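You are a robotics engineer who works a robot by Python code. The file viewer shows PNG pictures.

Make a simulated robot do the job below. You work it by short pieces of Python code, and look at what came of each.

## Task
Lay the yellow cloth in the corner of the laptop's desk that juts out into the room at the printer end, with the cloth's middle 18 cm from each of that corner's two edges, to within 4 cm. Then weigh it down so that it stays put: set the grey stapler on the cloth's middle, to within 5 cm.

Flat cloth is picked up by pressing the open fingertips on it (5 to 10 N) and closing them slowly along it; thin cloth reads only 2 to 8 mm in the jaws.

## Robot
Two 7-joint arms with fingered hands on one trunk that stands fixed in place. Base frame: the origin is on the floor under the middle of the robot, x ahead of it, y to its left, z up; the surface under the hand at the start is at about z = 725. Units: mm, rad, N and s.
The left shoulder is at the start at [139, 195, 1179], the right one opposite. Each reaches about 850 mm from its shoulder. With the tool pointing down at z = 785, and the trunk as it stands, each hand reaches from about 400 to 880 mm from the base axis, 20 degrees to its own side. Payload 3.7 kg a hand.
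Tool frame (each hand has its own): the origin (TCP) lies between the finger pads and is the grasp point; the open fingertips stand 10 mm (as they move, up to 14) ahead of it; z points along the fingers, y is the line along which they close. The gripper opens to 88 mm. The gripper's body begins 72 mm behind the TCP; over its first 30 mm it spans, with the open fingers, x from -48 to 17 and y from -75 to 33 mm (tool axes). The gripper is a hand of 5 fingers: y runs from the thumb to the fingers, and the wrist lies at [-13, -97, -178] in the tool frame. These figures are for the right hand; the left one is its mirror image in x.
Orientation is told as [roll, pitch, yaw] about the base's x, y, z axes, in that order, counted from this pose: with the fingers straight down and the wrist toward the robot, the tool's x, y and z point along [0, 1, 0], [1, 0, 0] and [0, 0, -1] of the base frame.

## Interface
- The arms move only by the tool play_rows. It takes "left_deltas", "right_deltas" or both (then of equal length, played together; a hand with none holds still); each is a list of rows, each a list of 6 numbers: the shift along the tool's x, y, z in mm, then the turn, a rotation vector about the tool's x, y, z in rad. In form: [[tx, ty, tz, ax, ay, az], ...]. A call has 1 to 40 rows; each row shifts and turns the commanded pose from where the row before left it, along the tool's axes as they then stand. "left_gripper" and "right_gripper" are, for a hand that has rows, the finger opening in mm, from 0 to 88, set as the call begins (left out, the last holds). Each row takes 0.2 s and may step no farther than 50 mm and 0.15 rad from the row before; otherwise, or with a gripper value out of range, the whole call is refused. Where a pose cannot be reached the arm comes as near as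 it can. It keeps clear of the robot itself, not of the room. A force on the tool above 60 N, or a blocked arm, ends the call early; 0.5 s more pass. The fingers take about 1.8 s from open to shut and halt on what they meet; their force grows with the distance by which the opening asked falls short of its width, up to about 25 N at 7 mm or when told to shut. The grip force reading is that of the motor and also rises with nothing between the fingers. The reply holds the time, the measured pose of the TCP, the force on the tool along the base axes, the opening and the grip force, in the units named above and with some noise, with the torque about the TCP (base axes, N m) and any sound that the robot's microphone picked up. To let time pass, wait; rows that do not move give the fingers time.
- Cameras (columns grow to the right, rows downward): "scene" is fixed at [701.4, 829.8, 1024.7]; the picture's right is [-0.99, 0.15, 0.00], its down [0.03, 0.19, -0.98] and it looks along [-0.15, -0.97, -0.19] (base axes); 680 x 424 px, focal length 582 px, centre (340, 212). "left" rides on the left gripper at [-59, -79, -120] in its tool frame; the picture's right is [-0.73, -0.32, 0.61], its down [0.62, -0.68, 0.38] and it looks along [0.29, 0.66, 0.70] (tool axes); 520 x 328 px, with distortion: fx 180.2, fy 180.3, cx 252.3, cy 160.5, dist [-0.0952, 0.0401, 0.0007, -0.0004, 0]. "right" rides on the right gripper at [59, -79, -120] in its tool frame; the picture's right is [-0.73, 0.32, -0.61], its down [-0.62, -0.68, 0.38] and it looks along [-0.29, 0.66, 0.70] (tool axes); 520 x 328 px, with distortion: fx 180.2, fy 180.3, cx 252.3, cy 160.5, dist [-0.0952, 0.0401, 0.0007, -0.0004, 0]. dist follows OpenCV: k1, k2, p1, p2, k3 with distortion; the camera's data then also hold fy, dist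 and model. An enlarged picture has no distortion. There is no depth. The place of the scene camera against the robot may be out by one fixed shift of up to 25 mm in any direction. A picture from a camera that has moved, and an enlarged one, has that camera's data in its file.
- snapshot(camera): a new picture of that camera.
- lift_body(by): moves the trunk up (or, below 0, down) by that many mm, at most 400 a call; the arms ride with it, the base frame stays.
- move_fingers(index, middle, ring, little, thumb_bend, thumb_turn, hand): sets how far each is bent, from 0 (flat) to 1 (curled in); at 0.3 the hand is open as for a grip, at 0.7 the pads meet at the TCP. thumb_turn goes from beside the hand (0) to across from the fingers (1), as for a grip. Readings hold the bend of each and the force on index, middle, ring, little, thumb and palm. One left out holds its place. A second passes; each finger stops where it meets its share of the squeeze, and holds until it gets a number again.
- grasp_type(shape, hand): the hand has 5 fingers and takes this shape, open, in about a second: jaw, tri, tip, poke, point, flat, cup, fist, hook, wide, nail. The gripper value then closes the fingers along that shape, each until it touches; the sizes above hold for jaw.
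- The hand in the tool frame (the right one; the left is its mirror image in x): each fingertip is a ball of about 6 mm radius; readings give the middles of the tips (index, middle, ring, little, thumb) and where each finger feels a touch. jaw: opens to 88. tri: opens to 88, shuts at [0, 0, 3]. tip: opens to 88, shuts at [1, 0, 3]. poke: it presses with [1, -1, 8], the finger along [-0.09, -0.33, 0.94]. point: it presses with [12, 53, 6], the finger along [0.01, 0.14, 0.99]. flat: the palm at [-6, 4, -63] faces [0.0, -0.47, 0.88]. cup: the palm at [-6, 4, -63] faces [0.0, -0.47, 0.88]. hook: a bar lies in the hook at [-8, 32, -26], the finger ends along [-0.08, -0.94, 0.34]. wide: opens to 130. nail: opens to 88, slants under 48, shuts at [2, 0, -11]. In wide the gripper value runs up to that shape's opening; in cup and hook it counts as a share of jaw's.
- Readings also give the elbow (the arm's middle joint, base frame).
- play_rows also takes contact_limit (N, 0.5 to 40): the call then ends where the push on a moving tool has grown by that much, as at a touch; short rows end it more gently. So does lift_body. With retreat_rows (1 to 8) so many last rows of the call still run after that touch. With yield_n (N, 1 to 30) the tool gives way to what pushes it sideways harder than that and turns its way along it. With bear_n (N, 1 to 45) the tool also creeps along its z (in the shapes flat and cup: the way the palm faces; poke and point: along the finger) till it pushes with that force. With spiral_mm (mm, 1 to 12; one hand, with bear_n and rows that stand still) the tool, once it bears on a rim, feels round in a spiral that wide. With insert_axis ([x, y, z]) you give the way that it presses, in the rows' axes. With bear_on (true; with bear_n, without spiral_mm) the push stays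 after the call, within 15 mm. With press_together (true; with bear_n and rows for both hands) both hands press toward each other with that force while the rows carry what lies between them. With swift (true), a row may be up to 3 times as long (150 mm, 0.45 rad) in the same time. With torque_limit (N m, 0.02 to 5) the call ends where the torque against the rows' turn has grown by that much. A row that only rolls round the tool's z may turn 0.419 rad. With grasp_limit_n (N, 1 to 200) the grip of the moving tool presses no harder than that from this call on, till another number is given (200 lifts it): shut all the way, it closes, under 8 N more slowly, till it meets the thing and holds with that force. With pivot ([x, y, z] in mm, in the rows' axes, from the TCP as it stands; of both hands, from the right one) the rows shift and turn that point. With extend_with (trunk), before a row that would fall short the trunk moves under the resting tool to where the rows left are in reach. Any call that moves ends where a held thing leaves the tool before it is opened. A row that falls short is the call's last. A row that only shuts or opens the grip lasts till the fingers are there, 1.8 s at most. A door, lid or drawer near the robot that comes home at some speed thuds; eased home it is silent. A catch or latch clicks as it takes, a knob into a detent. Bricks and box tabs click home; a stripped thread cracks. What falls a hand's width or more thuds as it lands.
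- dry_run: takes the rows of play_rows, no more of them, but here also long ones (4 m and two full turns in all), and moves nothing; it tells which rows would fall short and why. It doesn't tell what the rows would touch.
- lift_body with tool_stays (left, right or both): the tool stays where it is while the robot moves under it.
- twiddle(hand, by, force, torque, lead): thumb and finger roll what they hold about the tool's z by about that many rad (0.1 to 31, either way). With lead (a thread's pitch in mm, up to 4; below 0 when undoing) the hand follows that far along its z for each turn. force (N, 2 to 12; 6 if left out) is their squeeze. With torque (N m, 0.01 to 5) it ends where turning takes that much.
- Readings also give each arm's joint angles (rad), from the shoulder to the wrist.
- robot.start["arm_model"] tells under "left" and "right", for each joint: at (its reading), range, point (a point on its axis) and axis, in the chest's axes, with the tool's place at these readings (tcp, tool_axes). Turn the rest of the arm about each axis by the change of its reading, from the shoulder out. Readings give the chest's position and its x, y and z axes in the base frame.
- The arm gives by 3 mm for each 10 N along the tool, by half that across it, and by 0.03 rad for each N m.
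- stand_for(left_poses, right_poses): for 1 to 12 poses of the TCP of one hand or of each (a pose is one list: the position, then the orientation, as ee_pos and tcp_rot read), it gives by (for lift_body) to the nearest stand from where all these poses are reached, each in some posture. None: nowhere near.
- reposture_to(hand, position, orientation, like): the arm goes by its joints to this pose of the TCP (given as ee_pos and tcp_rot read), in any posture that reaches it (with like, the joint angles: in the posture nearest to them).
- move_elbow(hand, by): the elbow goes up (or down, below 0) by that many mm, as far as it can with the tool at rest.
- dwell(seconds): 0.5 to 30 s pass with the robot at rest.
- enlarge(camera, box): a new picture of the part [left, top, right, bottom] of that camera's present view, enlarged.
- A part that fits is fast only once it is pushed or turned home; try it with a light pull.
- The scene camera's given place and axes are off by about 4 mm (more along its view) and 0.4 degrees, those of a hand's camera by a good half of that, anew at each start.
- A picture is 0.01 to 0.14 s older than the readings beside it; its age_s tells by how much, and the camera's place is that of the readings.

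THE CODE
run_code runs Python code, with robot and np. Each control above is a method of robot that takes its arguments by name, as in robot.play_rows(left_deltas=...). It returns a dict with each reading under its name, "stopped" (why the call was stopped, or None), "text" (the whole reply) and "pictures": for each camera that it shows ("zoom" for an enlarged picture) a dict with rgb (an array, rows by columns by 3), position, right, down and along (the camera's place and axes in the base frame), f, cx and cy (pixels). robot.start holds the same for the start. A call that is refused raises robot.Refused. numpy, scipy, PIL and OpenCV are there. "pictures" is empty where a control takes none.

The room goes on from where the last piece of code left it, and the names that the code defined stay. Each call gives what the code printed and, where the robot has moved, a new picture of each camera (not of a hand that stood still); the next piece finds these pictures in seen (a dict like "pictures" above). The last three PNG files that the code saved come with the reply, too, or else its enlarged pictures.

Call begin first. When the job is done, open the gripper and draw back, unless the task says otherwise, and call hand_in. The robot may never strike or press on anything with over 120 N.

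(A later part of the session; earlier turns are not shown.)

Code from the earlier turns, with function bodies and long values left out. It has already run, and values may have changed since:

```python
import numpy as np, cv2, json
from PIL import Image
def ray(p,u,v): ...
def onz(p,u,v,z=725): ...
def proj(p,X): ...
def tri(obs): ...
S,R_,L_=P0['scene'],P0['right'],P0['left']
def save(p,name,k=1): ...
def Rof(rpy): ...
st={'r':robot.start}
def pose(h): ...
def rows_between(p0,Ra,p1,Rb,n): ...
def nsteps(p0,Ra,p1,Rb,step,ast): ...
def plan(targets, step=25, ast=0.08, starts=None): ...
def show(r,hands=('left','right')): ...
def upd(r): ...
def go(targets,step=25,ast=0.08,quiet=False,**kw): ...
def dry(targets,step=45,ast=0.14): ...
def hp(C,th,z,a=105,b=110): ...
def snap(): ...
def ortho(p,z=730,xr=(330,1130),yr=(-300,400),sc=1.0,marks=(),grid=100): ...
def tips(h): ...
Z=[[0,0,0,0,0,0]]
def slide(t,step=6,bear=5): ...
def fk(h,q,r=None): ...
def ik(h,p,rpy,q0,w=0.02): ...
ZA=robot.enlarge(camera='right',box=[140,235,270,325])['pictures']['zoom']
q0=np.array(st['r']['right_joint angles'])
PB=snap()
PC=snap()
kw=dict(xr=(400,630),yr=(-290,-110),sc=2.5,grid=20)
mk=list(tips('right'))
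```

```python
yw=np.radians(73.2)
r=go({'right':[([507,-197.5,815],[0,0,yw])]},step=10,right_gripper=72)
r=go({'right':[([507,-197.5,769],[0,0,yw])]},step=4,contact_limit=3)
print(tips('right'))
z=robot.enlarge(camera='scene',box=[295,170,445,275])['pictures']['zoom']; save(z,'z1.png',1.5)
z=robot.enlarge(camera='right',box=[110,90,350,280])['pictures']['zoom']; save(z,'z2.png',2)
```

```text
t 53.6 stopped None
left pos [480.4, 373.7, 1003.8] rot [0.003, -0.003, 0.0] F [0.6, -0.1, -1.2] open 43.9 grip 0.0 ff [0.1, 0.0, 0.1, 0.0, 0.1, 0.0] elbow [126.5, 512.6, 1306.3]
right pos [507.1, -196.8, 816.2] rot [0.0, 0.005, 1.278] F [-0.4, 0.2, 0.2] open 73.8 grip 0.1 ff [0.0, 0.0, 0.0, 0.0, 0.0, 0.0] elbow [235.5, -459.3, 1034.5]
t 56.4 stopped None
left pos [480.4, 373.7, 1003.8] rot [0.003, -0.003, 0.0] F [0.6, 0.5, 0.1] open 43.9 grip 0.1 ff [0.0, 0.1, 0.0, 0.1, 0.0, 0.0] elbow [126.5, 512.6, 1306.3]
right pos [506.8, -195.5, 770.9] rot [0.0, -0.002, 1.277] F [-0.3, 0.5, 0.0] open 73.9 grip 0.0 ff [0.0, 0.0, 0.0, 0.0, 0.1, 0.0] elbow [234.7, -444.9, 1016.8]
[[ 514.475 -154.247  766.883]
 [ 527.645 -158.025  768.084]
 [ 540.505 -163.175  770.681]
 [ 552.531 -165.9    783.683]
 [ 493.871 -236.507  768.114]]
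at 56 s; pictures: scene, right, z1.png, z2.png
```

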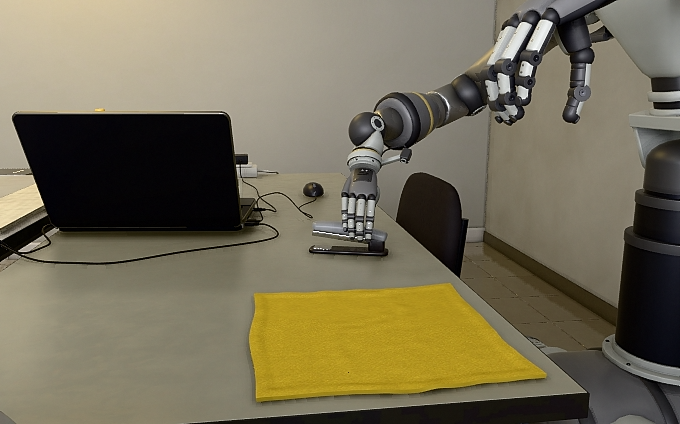

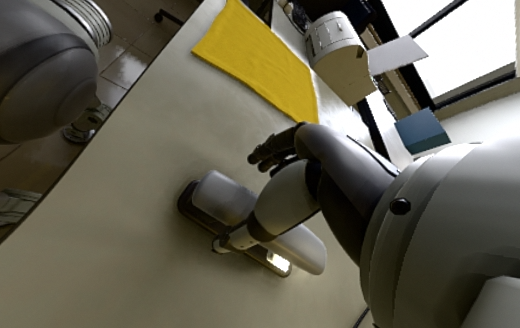

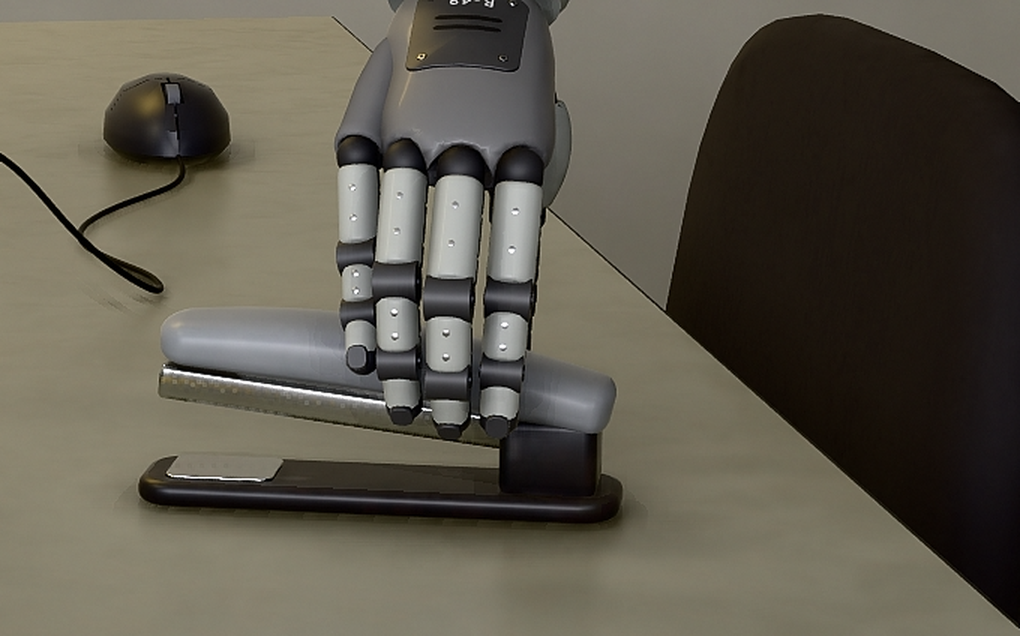

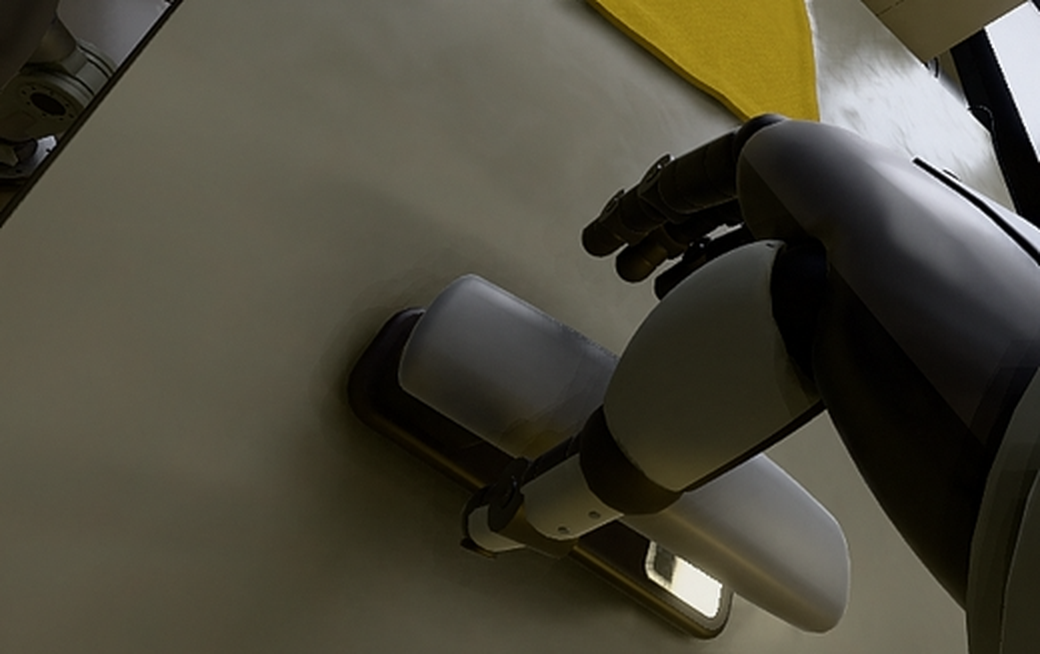

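```python
print(r['text'])
PD=snap()
r=upd(robot.dwell(seconds=1.0))
PE=snap()
kw=dict(xr=(420,650),yr=(-290,-110),sc=2.5,grid=20)
mk=list(tips('right'))
Image.fromarray(np.hstack([ortho(PE['right'],z=zz,marks=mk,**kw)[0] for zz in (731,760,775)])).save('o1.png')
c=lambda p:cv2.resize(p['scene']['rgb'][200:275,290:420],None,fx=4,fy=4,interpolation=cv2.INTER_CUBIC)
Image.fromarray(np.hstack([c(PC),c(PD),c(PE)])).save('o2.png')
```

```text
time_s: 56.4
left_ee_pos: [480.4, 373.7, 1003.8]
left_tcp_rot: [0.003, -0.003, 0.0]
left_ft_force: [0.6, 0.5, 0.1]
left_moment: [0.01, 0.01, 0.01]
left_opening: 43.9
left_grip_force: 0.1
left_shape: jaw
left_bend: [0.5, 0.5, 0.49, 0.5, 0.5, 1.0]
left_finger forces: [0.0, 0.1, 0.0, 0.1, 0.0, 0.0]
left_fingertips: [[-5.1, 28.3, 3.0], [10.2, 27.4, 4.4], [23.5, 29.4, -0.4], [36.4, 30.1, -10.1], [-0.5, -29.0, 3.5]]
left_joint angles: [0.375, 1.908, -0.438, 2.265, 1.087, -0.661, 0.946]
left_elbow: [126.5, 512.6, 1306.3]
right_ee_pos: [506.8, -195.5, 770.9]
right_tcp_rot: [0.0, -0.002, 1.277]
right_ft_force: [-0.3, 0.5, 0.0]
right_moment: [0.0, 0.0, 0.0]
right_opening: 73.9
right_grip_force: 0.0
right_shape: jaw
right_bend: [0.37, 0.37, 0.37, 0.38, 0.36, 0.98]
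right_finger forces: [0.0, 0.0, 0.0, 0.0, 0.1, 0.0]
right_fingertips: [[4.6, 41.7, 4.1], [-9.1, 41.9, 2.9], [-22.9, 40.7, 0.3], [-35.2, 41.6, -12.7], [0.5, -43.0, 2.7]]
right_joint angles: [0.688, 0.918, -0.855, 1.712, 1.435, -0.923, -0.869]
right_elbow: [234.7, -444.9, 1016.8]
right joints allow a turn about the tool's z of: [3.491, -2.618]
trunk travel left (down, up): [-225.0, 191.0]
chest position: [98.1, -0.0, 1209.2]
chest axes: [[0.9735, 0.0, -0.2288], [0.0, 1.0, 0.0], [0.2288, 0.0, 0.9735]]
at 57 s; pictures: scene, o1.png, o2.png
```

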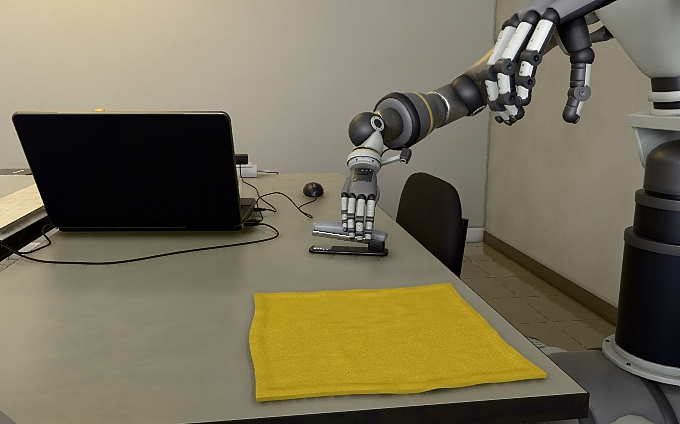

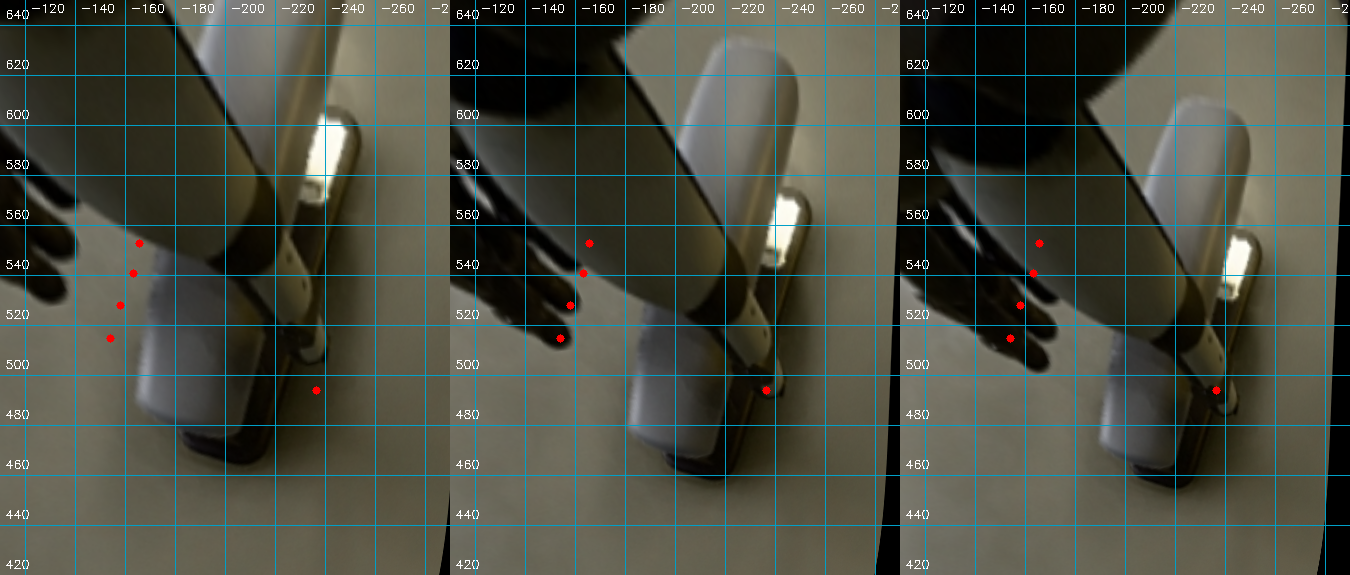

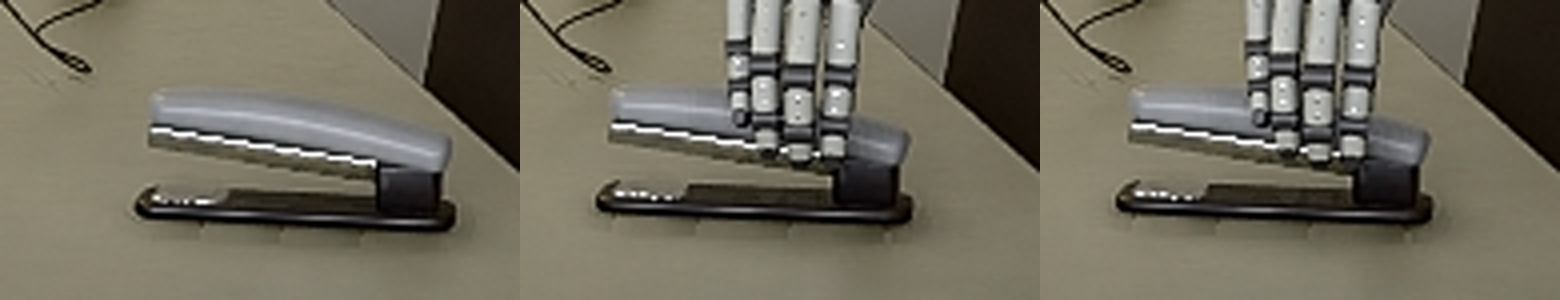

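```python
r=go({'right':[([532,-213.5,769.5],[0,0,yw])]},step=4,contact_limit=3)
PD=snap()
mk=list(tips('right'))
Image.fromarray(np.hstack([ortho(PD['right'],z=zz,marks=mk,**kw)[0] for zz in (731,765,778)])).save('o1.png')
z=robot.enlarge(camera='scene',box=[280,170,430,275])['pictures']['zoom']; save(z,'z1.png',1.5)
```

```text
t 59.4 stopped None
left pos [480.4, 373.7, 1003.8] rot [0.003, -0.003, 0.0] F [-0.3, -0.3, -0.1] open 43.9 grip 0.0 ff [0.0, 0.1, 0.0, 0.1, 0.0, 0.1] elbow [126.5, 512.6, 1306.3]
right pos [532.2, -213.9, 767.9] rot [-0.001, -0.004, 1.277] F [-0.1, -0.2, -0.4] open 73.9 grip 0.0 ff [0.1, 0.0, 0.0, 0.0, 0.1, 0.0] elbow [244.9, -440.4, 1017.3]
at 59 s; pictures: scene, right, o1.png, z1.png
```

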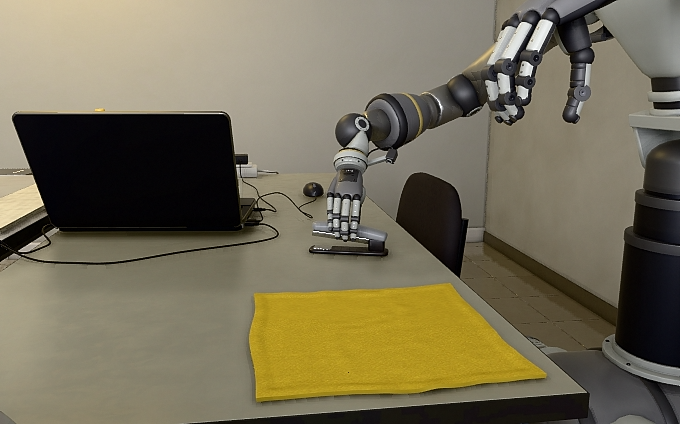

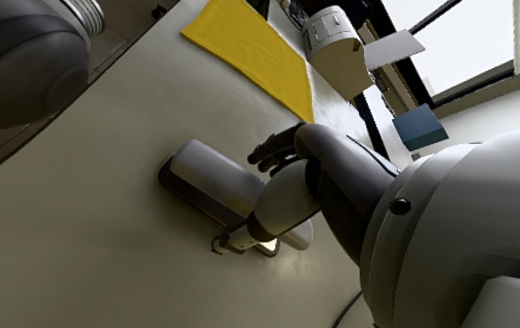

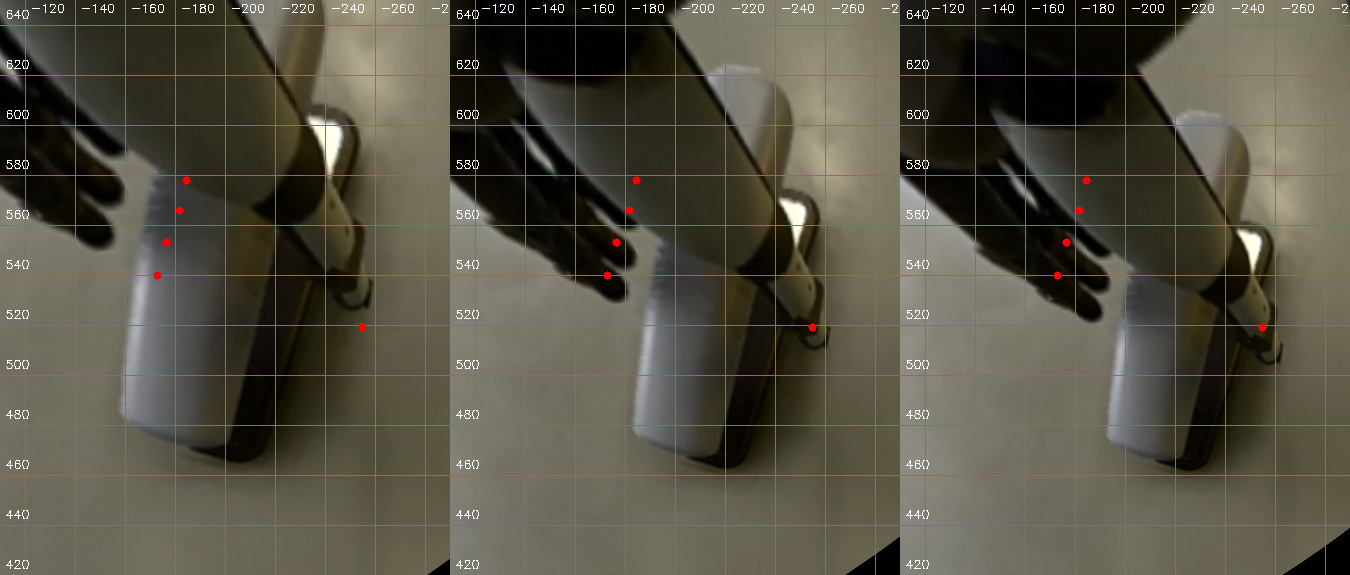

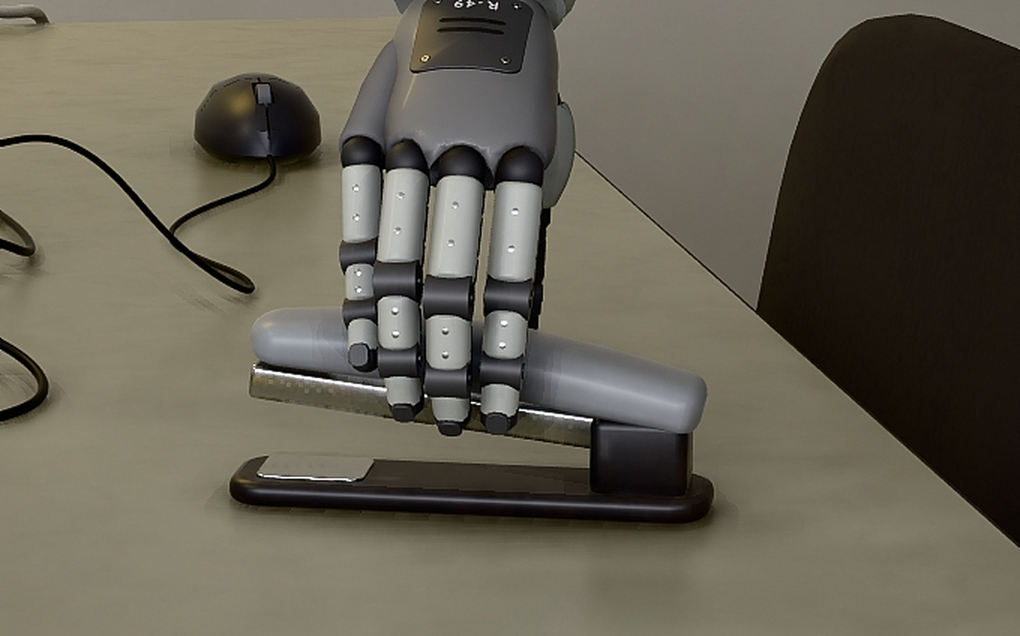

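```python
r=go({'right':[([528,-212.5,771.5],[0,0,yw])]},step=2)
r=upd(robot.play_rows(right_deltas=Z*3,right_gripper=46)); show(r,['right'])
r=upd(robot.play_rows(right_deltas=Z*8,right_gripper=0,grasp_limit_n=18)); show(r,['right']); print(r['right_fingertips'])
z=robot.enlarge(camera='scene',box=[280,170,430,275])['pictures']['zoom']; save(z,'z1.png',1.2)
zg=pose('right')[0].copy()
```

```text
t 60.2 stopped None
left pos [480.3, 373.7, 1003.9] rot [0.003, -0.003, 0.0] F [0.1, -0.2, 0.1] open 43.9 grip 0.1 ff [0.0, 0.0, 0.0, 0.0, 0.0, 0.0] elbow [126.5, 512.6, 1306.3]
right pos [527.0, -213.5, 770.9] rot [-0.001, -0.002, 1.277] F [-0.5, 0.2, 0.6] open 73.9 grip 0.0 ff [0.0, 0.1, 0.0, 0.0, 0.0, 0.0] elbow [242.3, -444.6, 1015.5]
t 62.0 stopped None
right pos [527.2, -213.6, 770.8] rot [-0.001, -0.002, 1.277] F [-0.7, 0.3, 0.4] open 45.4 grip 0.1 ff [0.0, 0.1, 0.1, 0.0, 0.0, 0.0] elbow [242.3, -444.6, 1015.5]
t 64.6 stopped None
right pos [527.3, -213.6, 770.8] rot [-0.001, -0.002, 1.279] F [0.2, -0.3, 0.6] open 28.6 grip 18.3 ff [8.5, 4.4, 1.9, 1.2, 16.2, 0.1] elbow [242.3, -444.6, 1015.5]
[[5.9, 21.2, 3.4], [-8.3, 20.6, 2.6], [-23.3, 20.5, -0.7], [-36.1, 18.9, -10.0], [-0.7, -22.1, 1.3]]
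at 65 s; pictures: scene, right, z1.png
```

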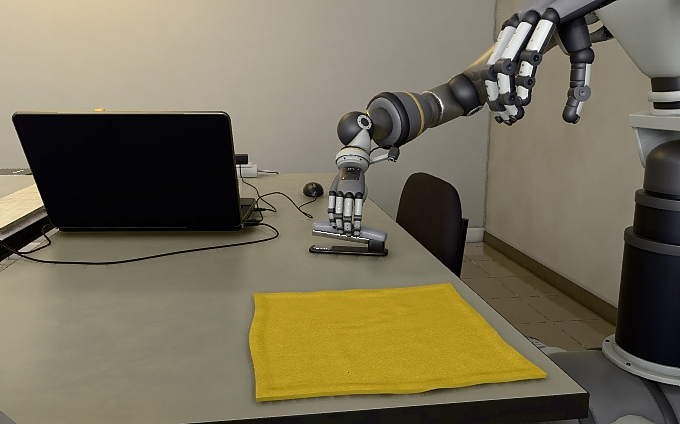

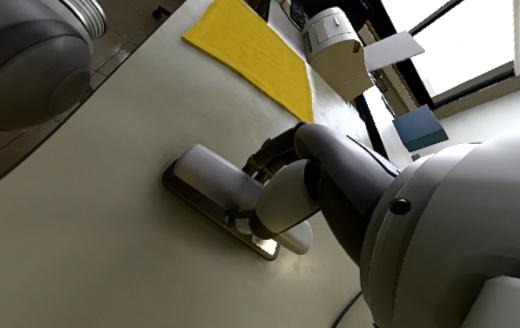

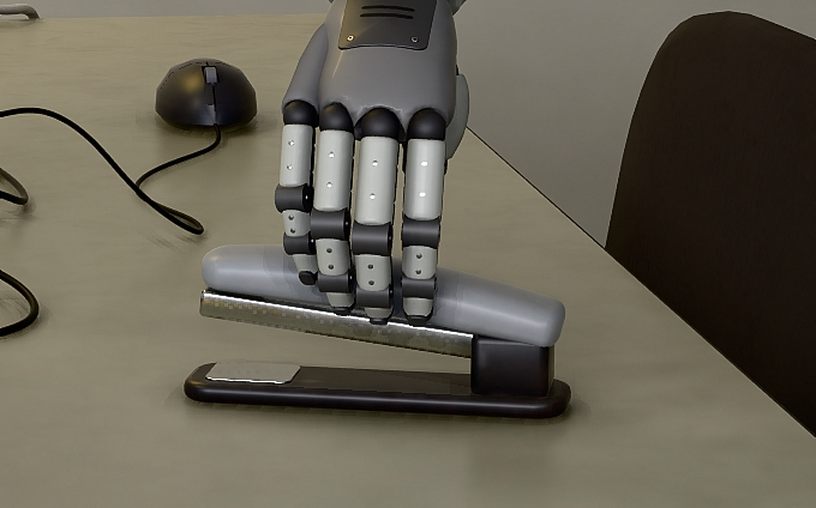

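```python
r=go({'right':[([zg[0],zg[1],zg[2]+15],[0,0,yw])]},step=3)
r=upd(robot.dwell(seconds=1.0)); show(r,['right']); print(r.get('right_mean force'),r['right_moment'])
z=robot.enlarge(camera='scene',box=[280,170,430,275])['pictures']['zoom']; save(z,'z1.png',1.2)
u=np.array([np.sin(yw),-np.cos(yw)])
Ccl=np.array([571,157.])
T=Ccl-10*u
print(T)
dry({'right':[([zg[0],zg[1],830],[0,0,yw]),([*T,830],[0,0,yw]),([*T,772],[0,0,yw]),([*T,900],[0,0,yw])]},step=20)
```

```text
t 65.9 stopped None
left pos [480.5, 373.7, 1003.8] rot [0.004, -0.003, 0.0] F [0.5, -0.3, 0.4] open 43.9 grip 0.0 ff [0.0, 0.1, 0.0, 0.0, 0.1, 0.0] elbow [130.7, 512.0, 1308.5]
right pos [527.9, -215.3, 784.4] rot [-0.001, -0.002, 1.277] F [0.2, 0.0, -2.9] open 28.2 grip 17.8 ff [9.3, 4.3, 1.7, 0.7, 16.3, 0.0] elbow [238.9, -444.2, 1024.1]
t 66.9 stopped None
right pos [528.2, -215.0, 784.6] rot [-0.001, -0.002, 1.277] F [0.4, -0.5, -2.0] open 28.1 grip 17.7 ff [9.3, 4.6, 2.0, 1.4, 17.4, 0.0] elbow [238.9, -444.2, 1024.1]
[0.08, -0.36, -2.31] [0.01, 0.02, 0.01]
[561.427 159.89 ]
every row is in reach
right fingertips at the last pose, as now bent (base frame): [[564.0, 183.0, 897.0], [577.0, 178.0, 897.0], [590.0, 174.0, 900.0], [602.0, 168.0, 910.0], [556.0, 140.0, 898.0]]
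at 67 s; pictures: scene, right, z1.png
```

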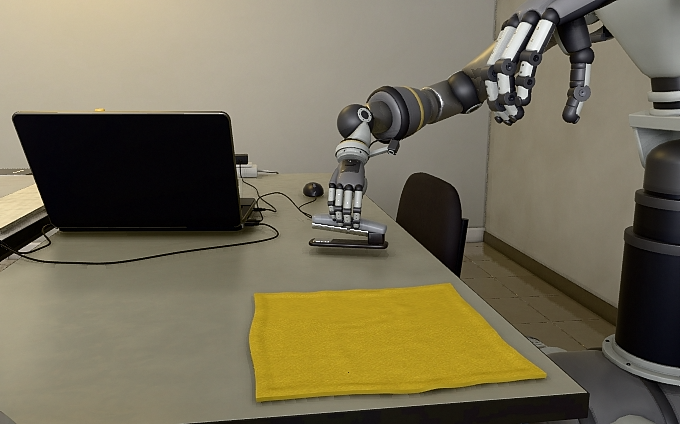

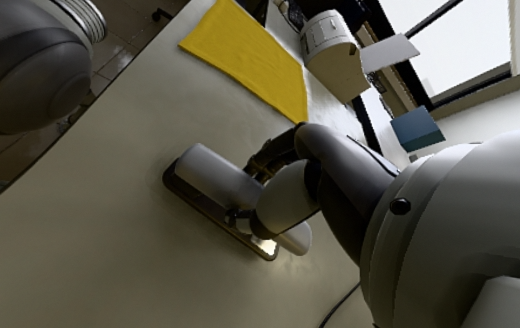

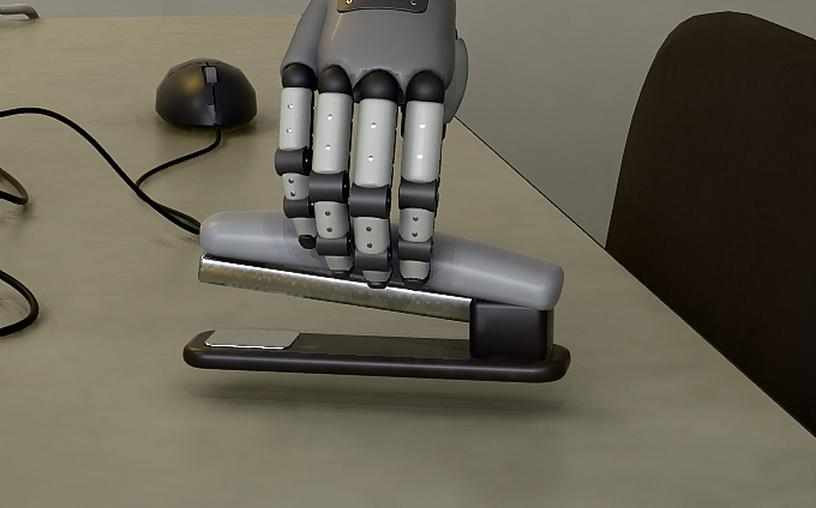

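```python
r=go({'right':[([zg[0],zg[1],825],[0,0,yw])]},step=8,quiet=True)
r=go({'right':[([*T,825],[0,0,yw])]},step=13)
r=go({'right':[([*T,792],[0,0,yw])]},step=5,contact_limit=3)
z=robot.enlarge(camera='scene',box=[230,200,600,424])['pictures']['zoom']; save(z,'z1.png',1.6)
```

```text
t 74.8 stopped None
left pos [480.6, 373.7, 1003.8] rot [0.004, -0.003, 0.0] F [0.8, 1.0, 0.3] open 43.9 grip 0.0 ff [0.0, 0.0, 0.0, 0.1, 0.0, 0.0] elbow [128.0, 511.2, 1306.5]
right pos [559.3, 161.3, 824.3] rot [-0.001, 0.003, 1.284] F [-0.1, -0.3, -2.2] open 26.2 grip 18.1 ff [8.5, 5.3, 2.3, 1.2, 17.1, 0.0] elbow [370.5, -189.4, 984.4]
t 76.7 stopped None
left pos [480.5, 373.8, 1003.8] rot [0.003, -0.003, 0.0] F [-0.7, -0.1, 0.5] open 43.9 grip 0.0 ff [0.0, 0.0, 0.0, 0.0, 0.0, 0.1] elbow [128.0, 511.2, 1306.5]
right pos [561.3, 159.6, 791.2] rot [0.003, -0.002, 1.28] F [0.9, -0.1, -2.5] open 26.2 grip 18.5 ff [8.6, 5.4, 1.7, 0.8, 16.5, 0.0] elbow [363.0, -186.6, 977.9]
at 77 s; pictures: scene, right, z1.png
```

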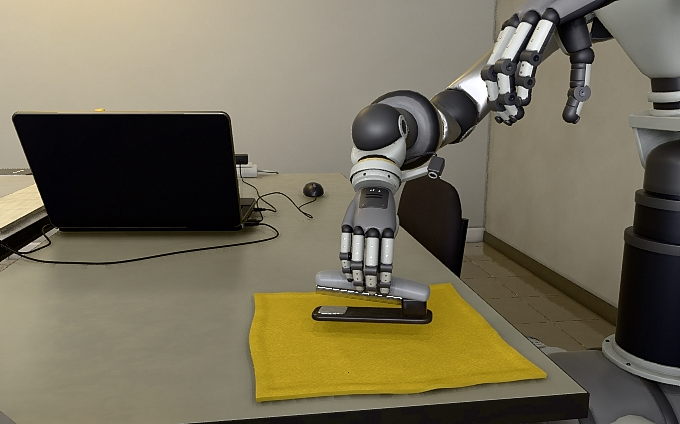

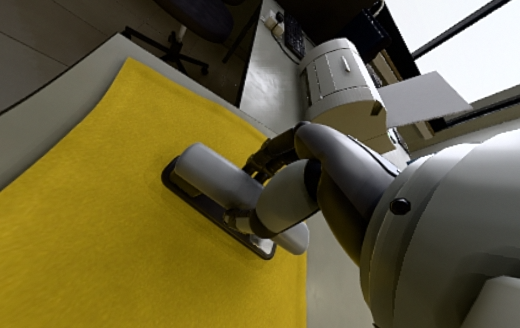

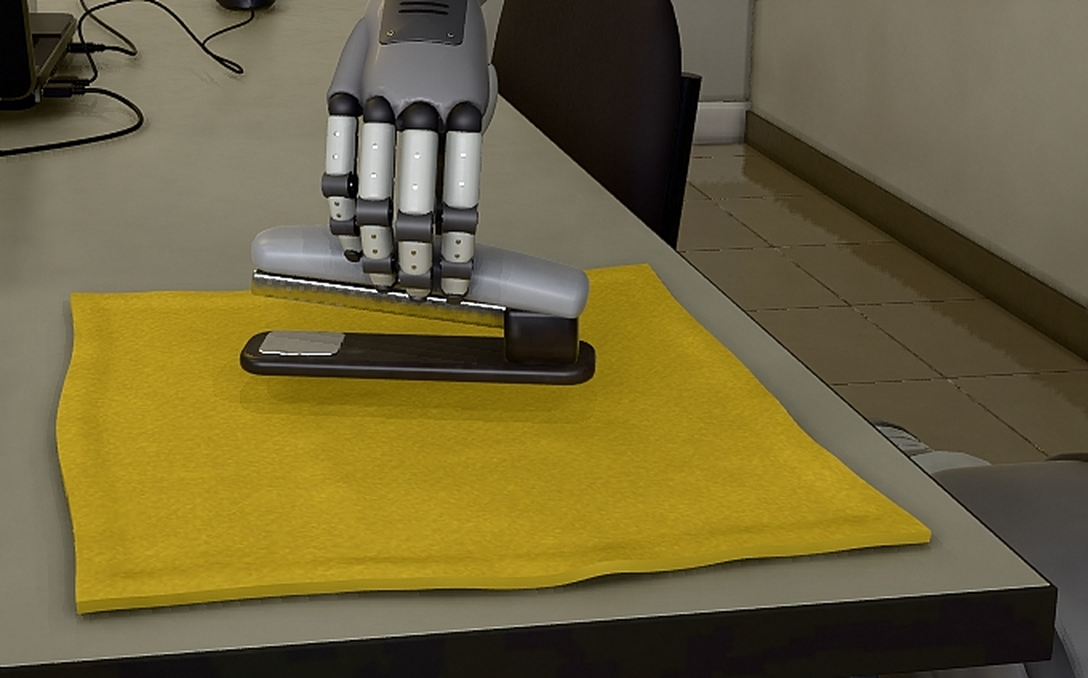

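```python
r=go({'right':[([*T,771],[0,0,yw])]},step=1,contact_limit=2.5)
r=upd(robot.dwell(seconds=0.8)); show(r,['right']); print(r.get('right_mean force'),r['right_moment'])
z=robot.enlarge(camera='scene',box=[290,250,460,355])['pictures']['zoom']; save(z,'z1.png',1.4)
```

```text
t 80.9 stopped stopped in row 19 (right hand): the force on the tool changed by as much as was asked; the commanded pose now lies on the row's line, as far along as the tool got
left pos [480.3, 373.7, 1003.7] rot [0.003, -0.003, 0.0] F [-0.8, 0.7, 0.3] open 43.9 grip 0.2 ff [0.1, 0.0, 0.0, 0.1, 0.0, 0.1] elbow [128.0, 511.2, 1306.5]
right pos [563.3, 161.6, 776.6] rot [-0.001, -0.001, 1.271] F [-0.9, -0.7, -0.6] open 26.3 grip 17.9 ff [8.5, 4.8, 2.0, 2.1, 16.3, 0.1] elbow [360.1, -179.1, 973.2]
t 81.7 stopped None
right pos [563.3, 161.6, 776.7] rot [0.001, -0.001, 1.271] F [-0.3, 0.1, -1.2] open 26.3 grip 17.9 ff [8.5, 4.7, 2.0, 2.1, 16.3, 0.1] elbow [360.1, -179.1, 973.2]
[-0.78, 0.17, -0.36] [-0.05, -0.03, -0.05]
at 82 s; pictures: scene, right, z1.png
```

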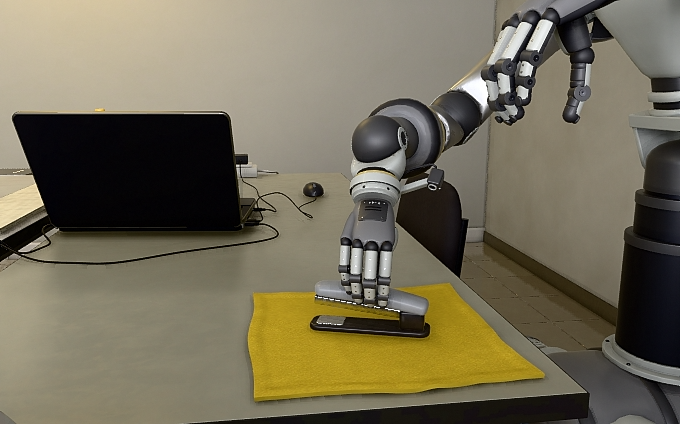

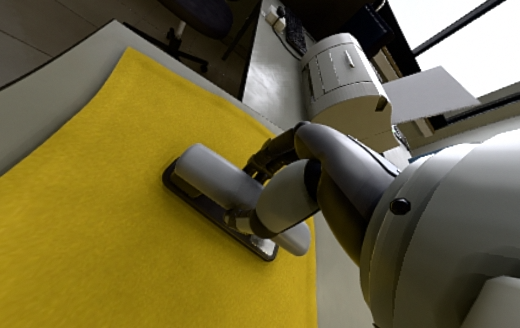

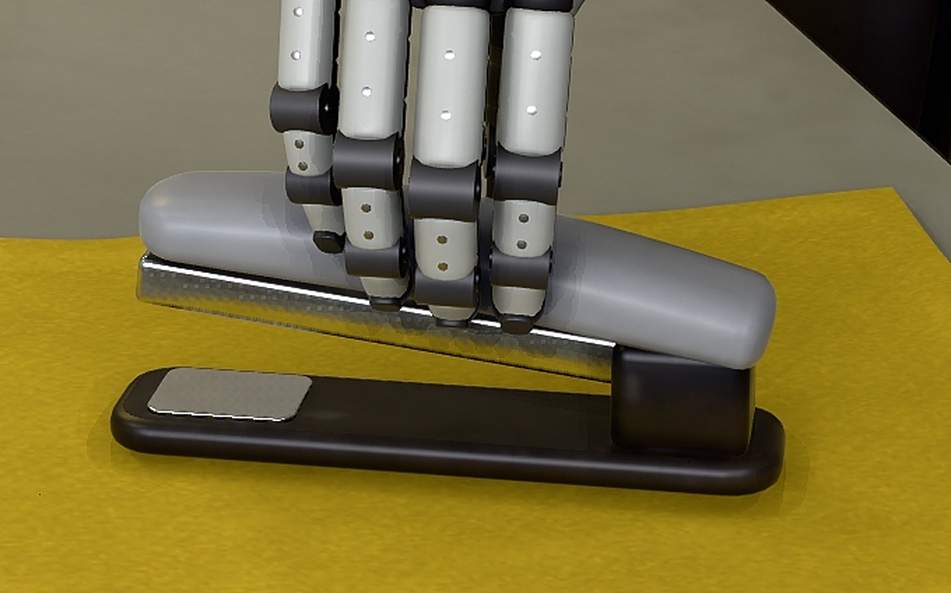

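```python
r=upd(robot.play_rows(right_deltas=Z*4,right_gripper=42)); show(r,['right'])
r=upd(robot.play_rows(right_deltas=Z*4,right_gripper=72)); show(r,['right'])
p=pose('right')[0]
r=go({'right':[([p[0],p[1],830],[0,0,yw])]},step=6,quiet=True)
r=go({'right':[([p[0],p[1],900],[0,0,yw])]},step=14,quiet=True)
r=go({'right':[([560,130,1000],[0,0,yw])]},step=18,right_gripper=88)
PF=snap()
kw=dict(xr=(340,780),yr=(-60,380),sc=1.6,grid=50,z=728)
Image.fromarray(np.hstack([ortho(PF['left'],**kw)[0],ortho(PF['right'],**kw)[0]])).save('o1.png')
```

```text
t 83.4 stopped None
right pos [563.3, 161.7, 776.7] rot [0.002, -0.002, 1.27] F [0.4, -0.4, 0.9] open 42.1 grip 0.1 ff [0.0, 0.0, 0.1, 0.0, 0.0, 0.0] elbow [360.1, -179.1, 973.2]
t 85.0 stopped None
right pos [563.3, 161.6, 776.6] rot [0.002, -0.002, 1.27] F [0.6, 0.8, 0.8] open 73.8 grip 0.0 ff [0.0, 0.0, 0.1, 0.0, 0.0, 0.0] elbow [360.1, -179.1, 973.2]
t 90.5 stopped None
left pos [480.4, 373.8, 1003.7] rot [0.003, -0.003, 0.0] F [0.1, 0.5, -0.1] open 43.9 grip 0.0 ff [0.0, 0.1, 0.0, 0.0, 0.0, 0.0] elbow [128.0, 511.2, 1306.5]
right pos [558.6, 131.3, 1000.7] rot [0.0, -0.003, 1.28] F [-0.2, -0.3, -0.2] open 80.9 grip 0.1 ff [0.0, 0.1, 0.1, 0.0, 0.1, 0.0] elbow [410.0, -213.2, 1046.8]
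at 91 s; pictures: scene, right, o1.png
```

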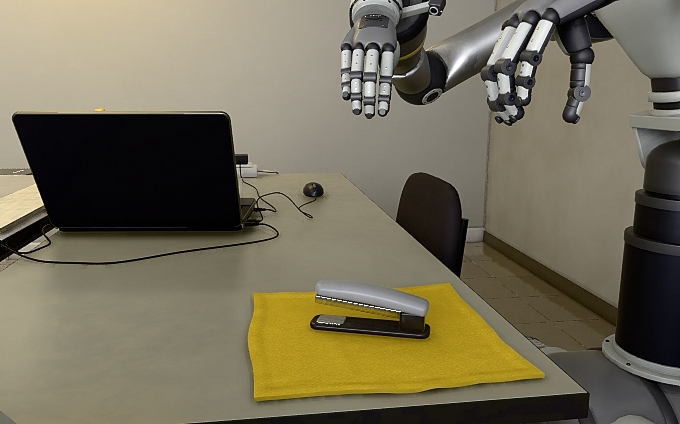

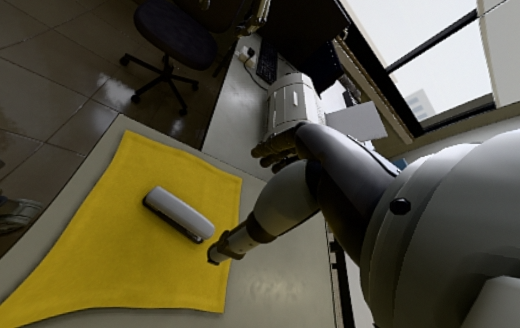

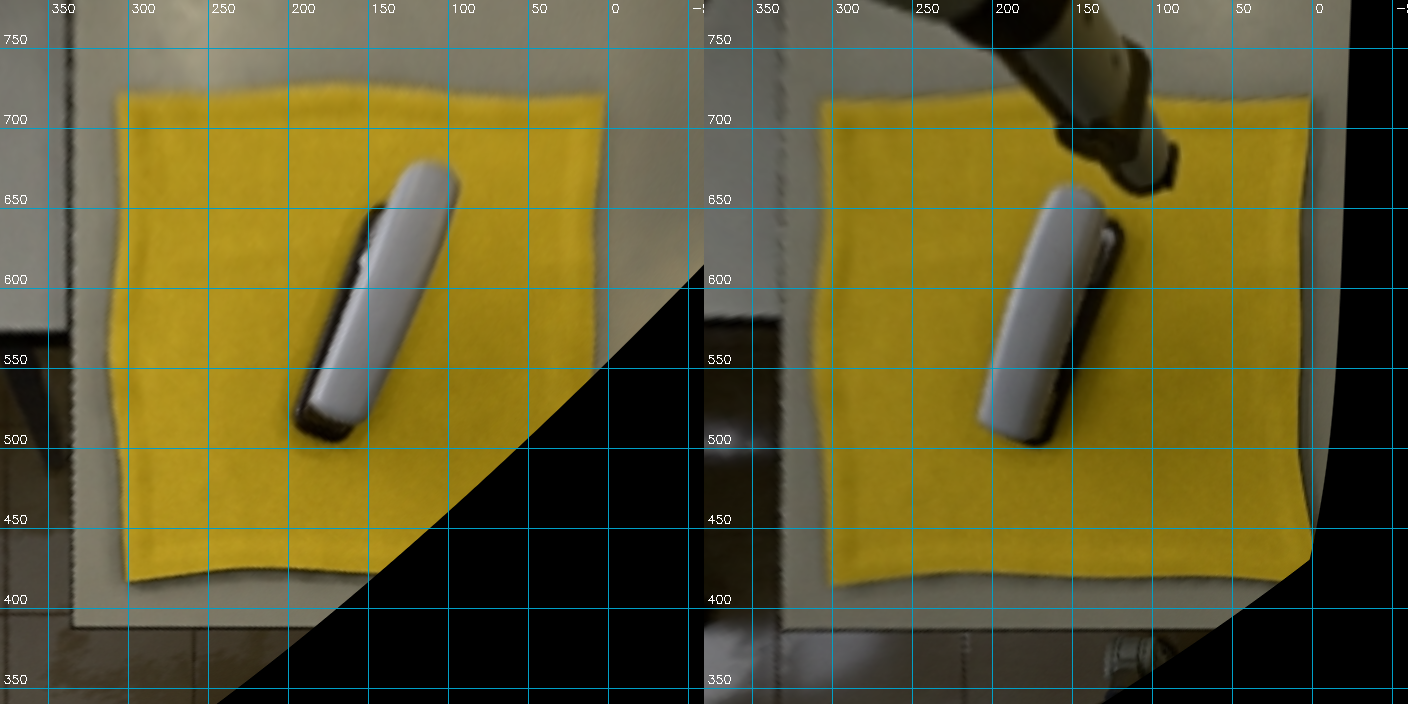

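```python
pl=pose('left')[0]
r=go({'left':[(pl,[0,0,0])],'right':[([500,-120,1010],[0,0,yw])]},step=20,left_gripper=88,right_gripper=88)
r=upd(robot.dwell(seconds=3))
PG=snap()
Image.fromarray(np.vstack([S['rgb'],PG['scene']['rgb']])).resize((1020,1272)).save('cmp.png')
```

```text
t 95.6 stopped None
left pos [480.0, 374.3, 1005.2] rot [0.003, -0.003, 0.0] F [-0.1, -1.2, 0.1] open 87.0 grip 0.0 ff [0.0, 0.0, 0.1, 0.0, 0.1, 0.0] elbow [131.4, 511.3, 1307.9]
right pos [500.5, -122.2, 1011.9] rot [-0.004, 0.002, 1.279] F [1.0, -0.1, -1.1] open 80.9 grip 0.1 ff [0.1, 0.1, 0.0, 0.1, 0.0, 0.1] elbow [303.3, -426.3, 1050.7]
at 99 s; pictures: scene, right, left, cmp.png
```

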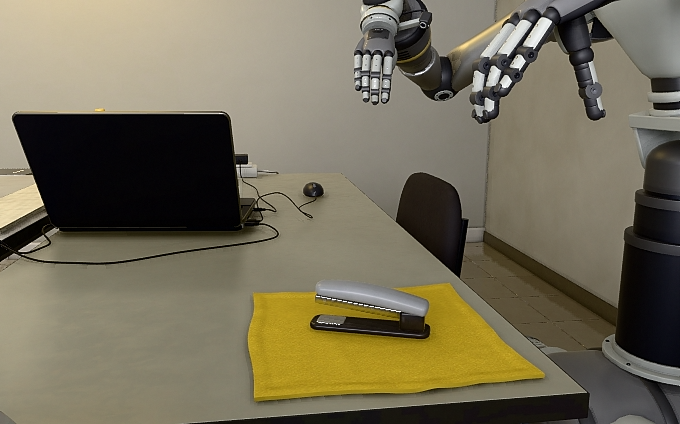

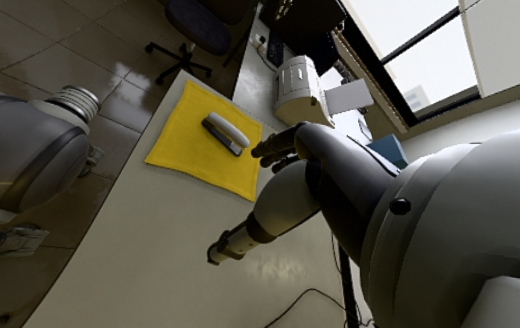

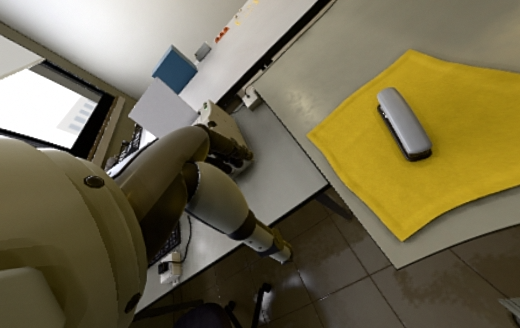

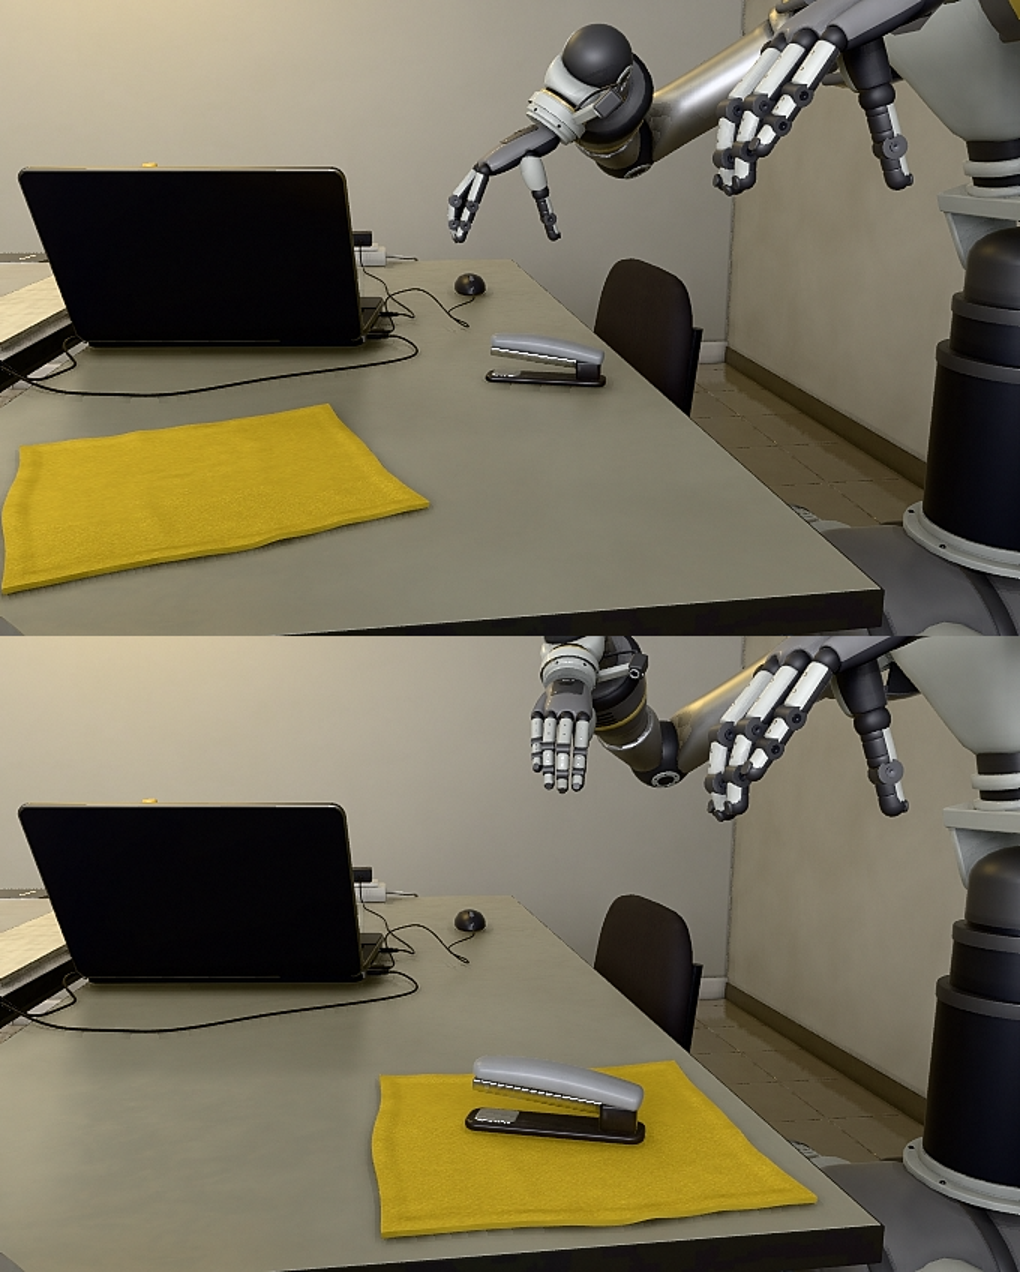

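Request:
hand_in()

```text
Handed in.
```

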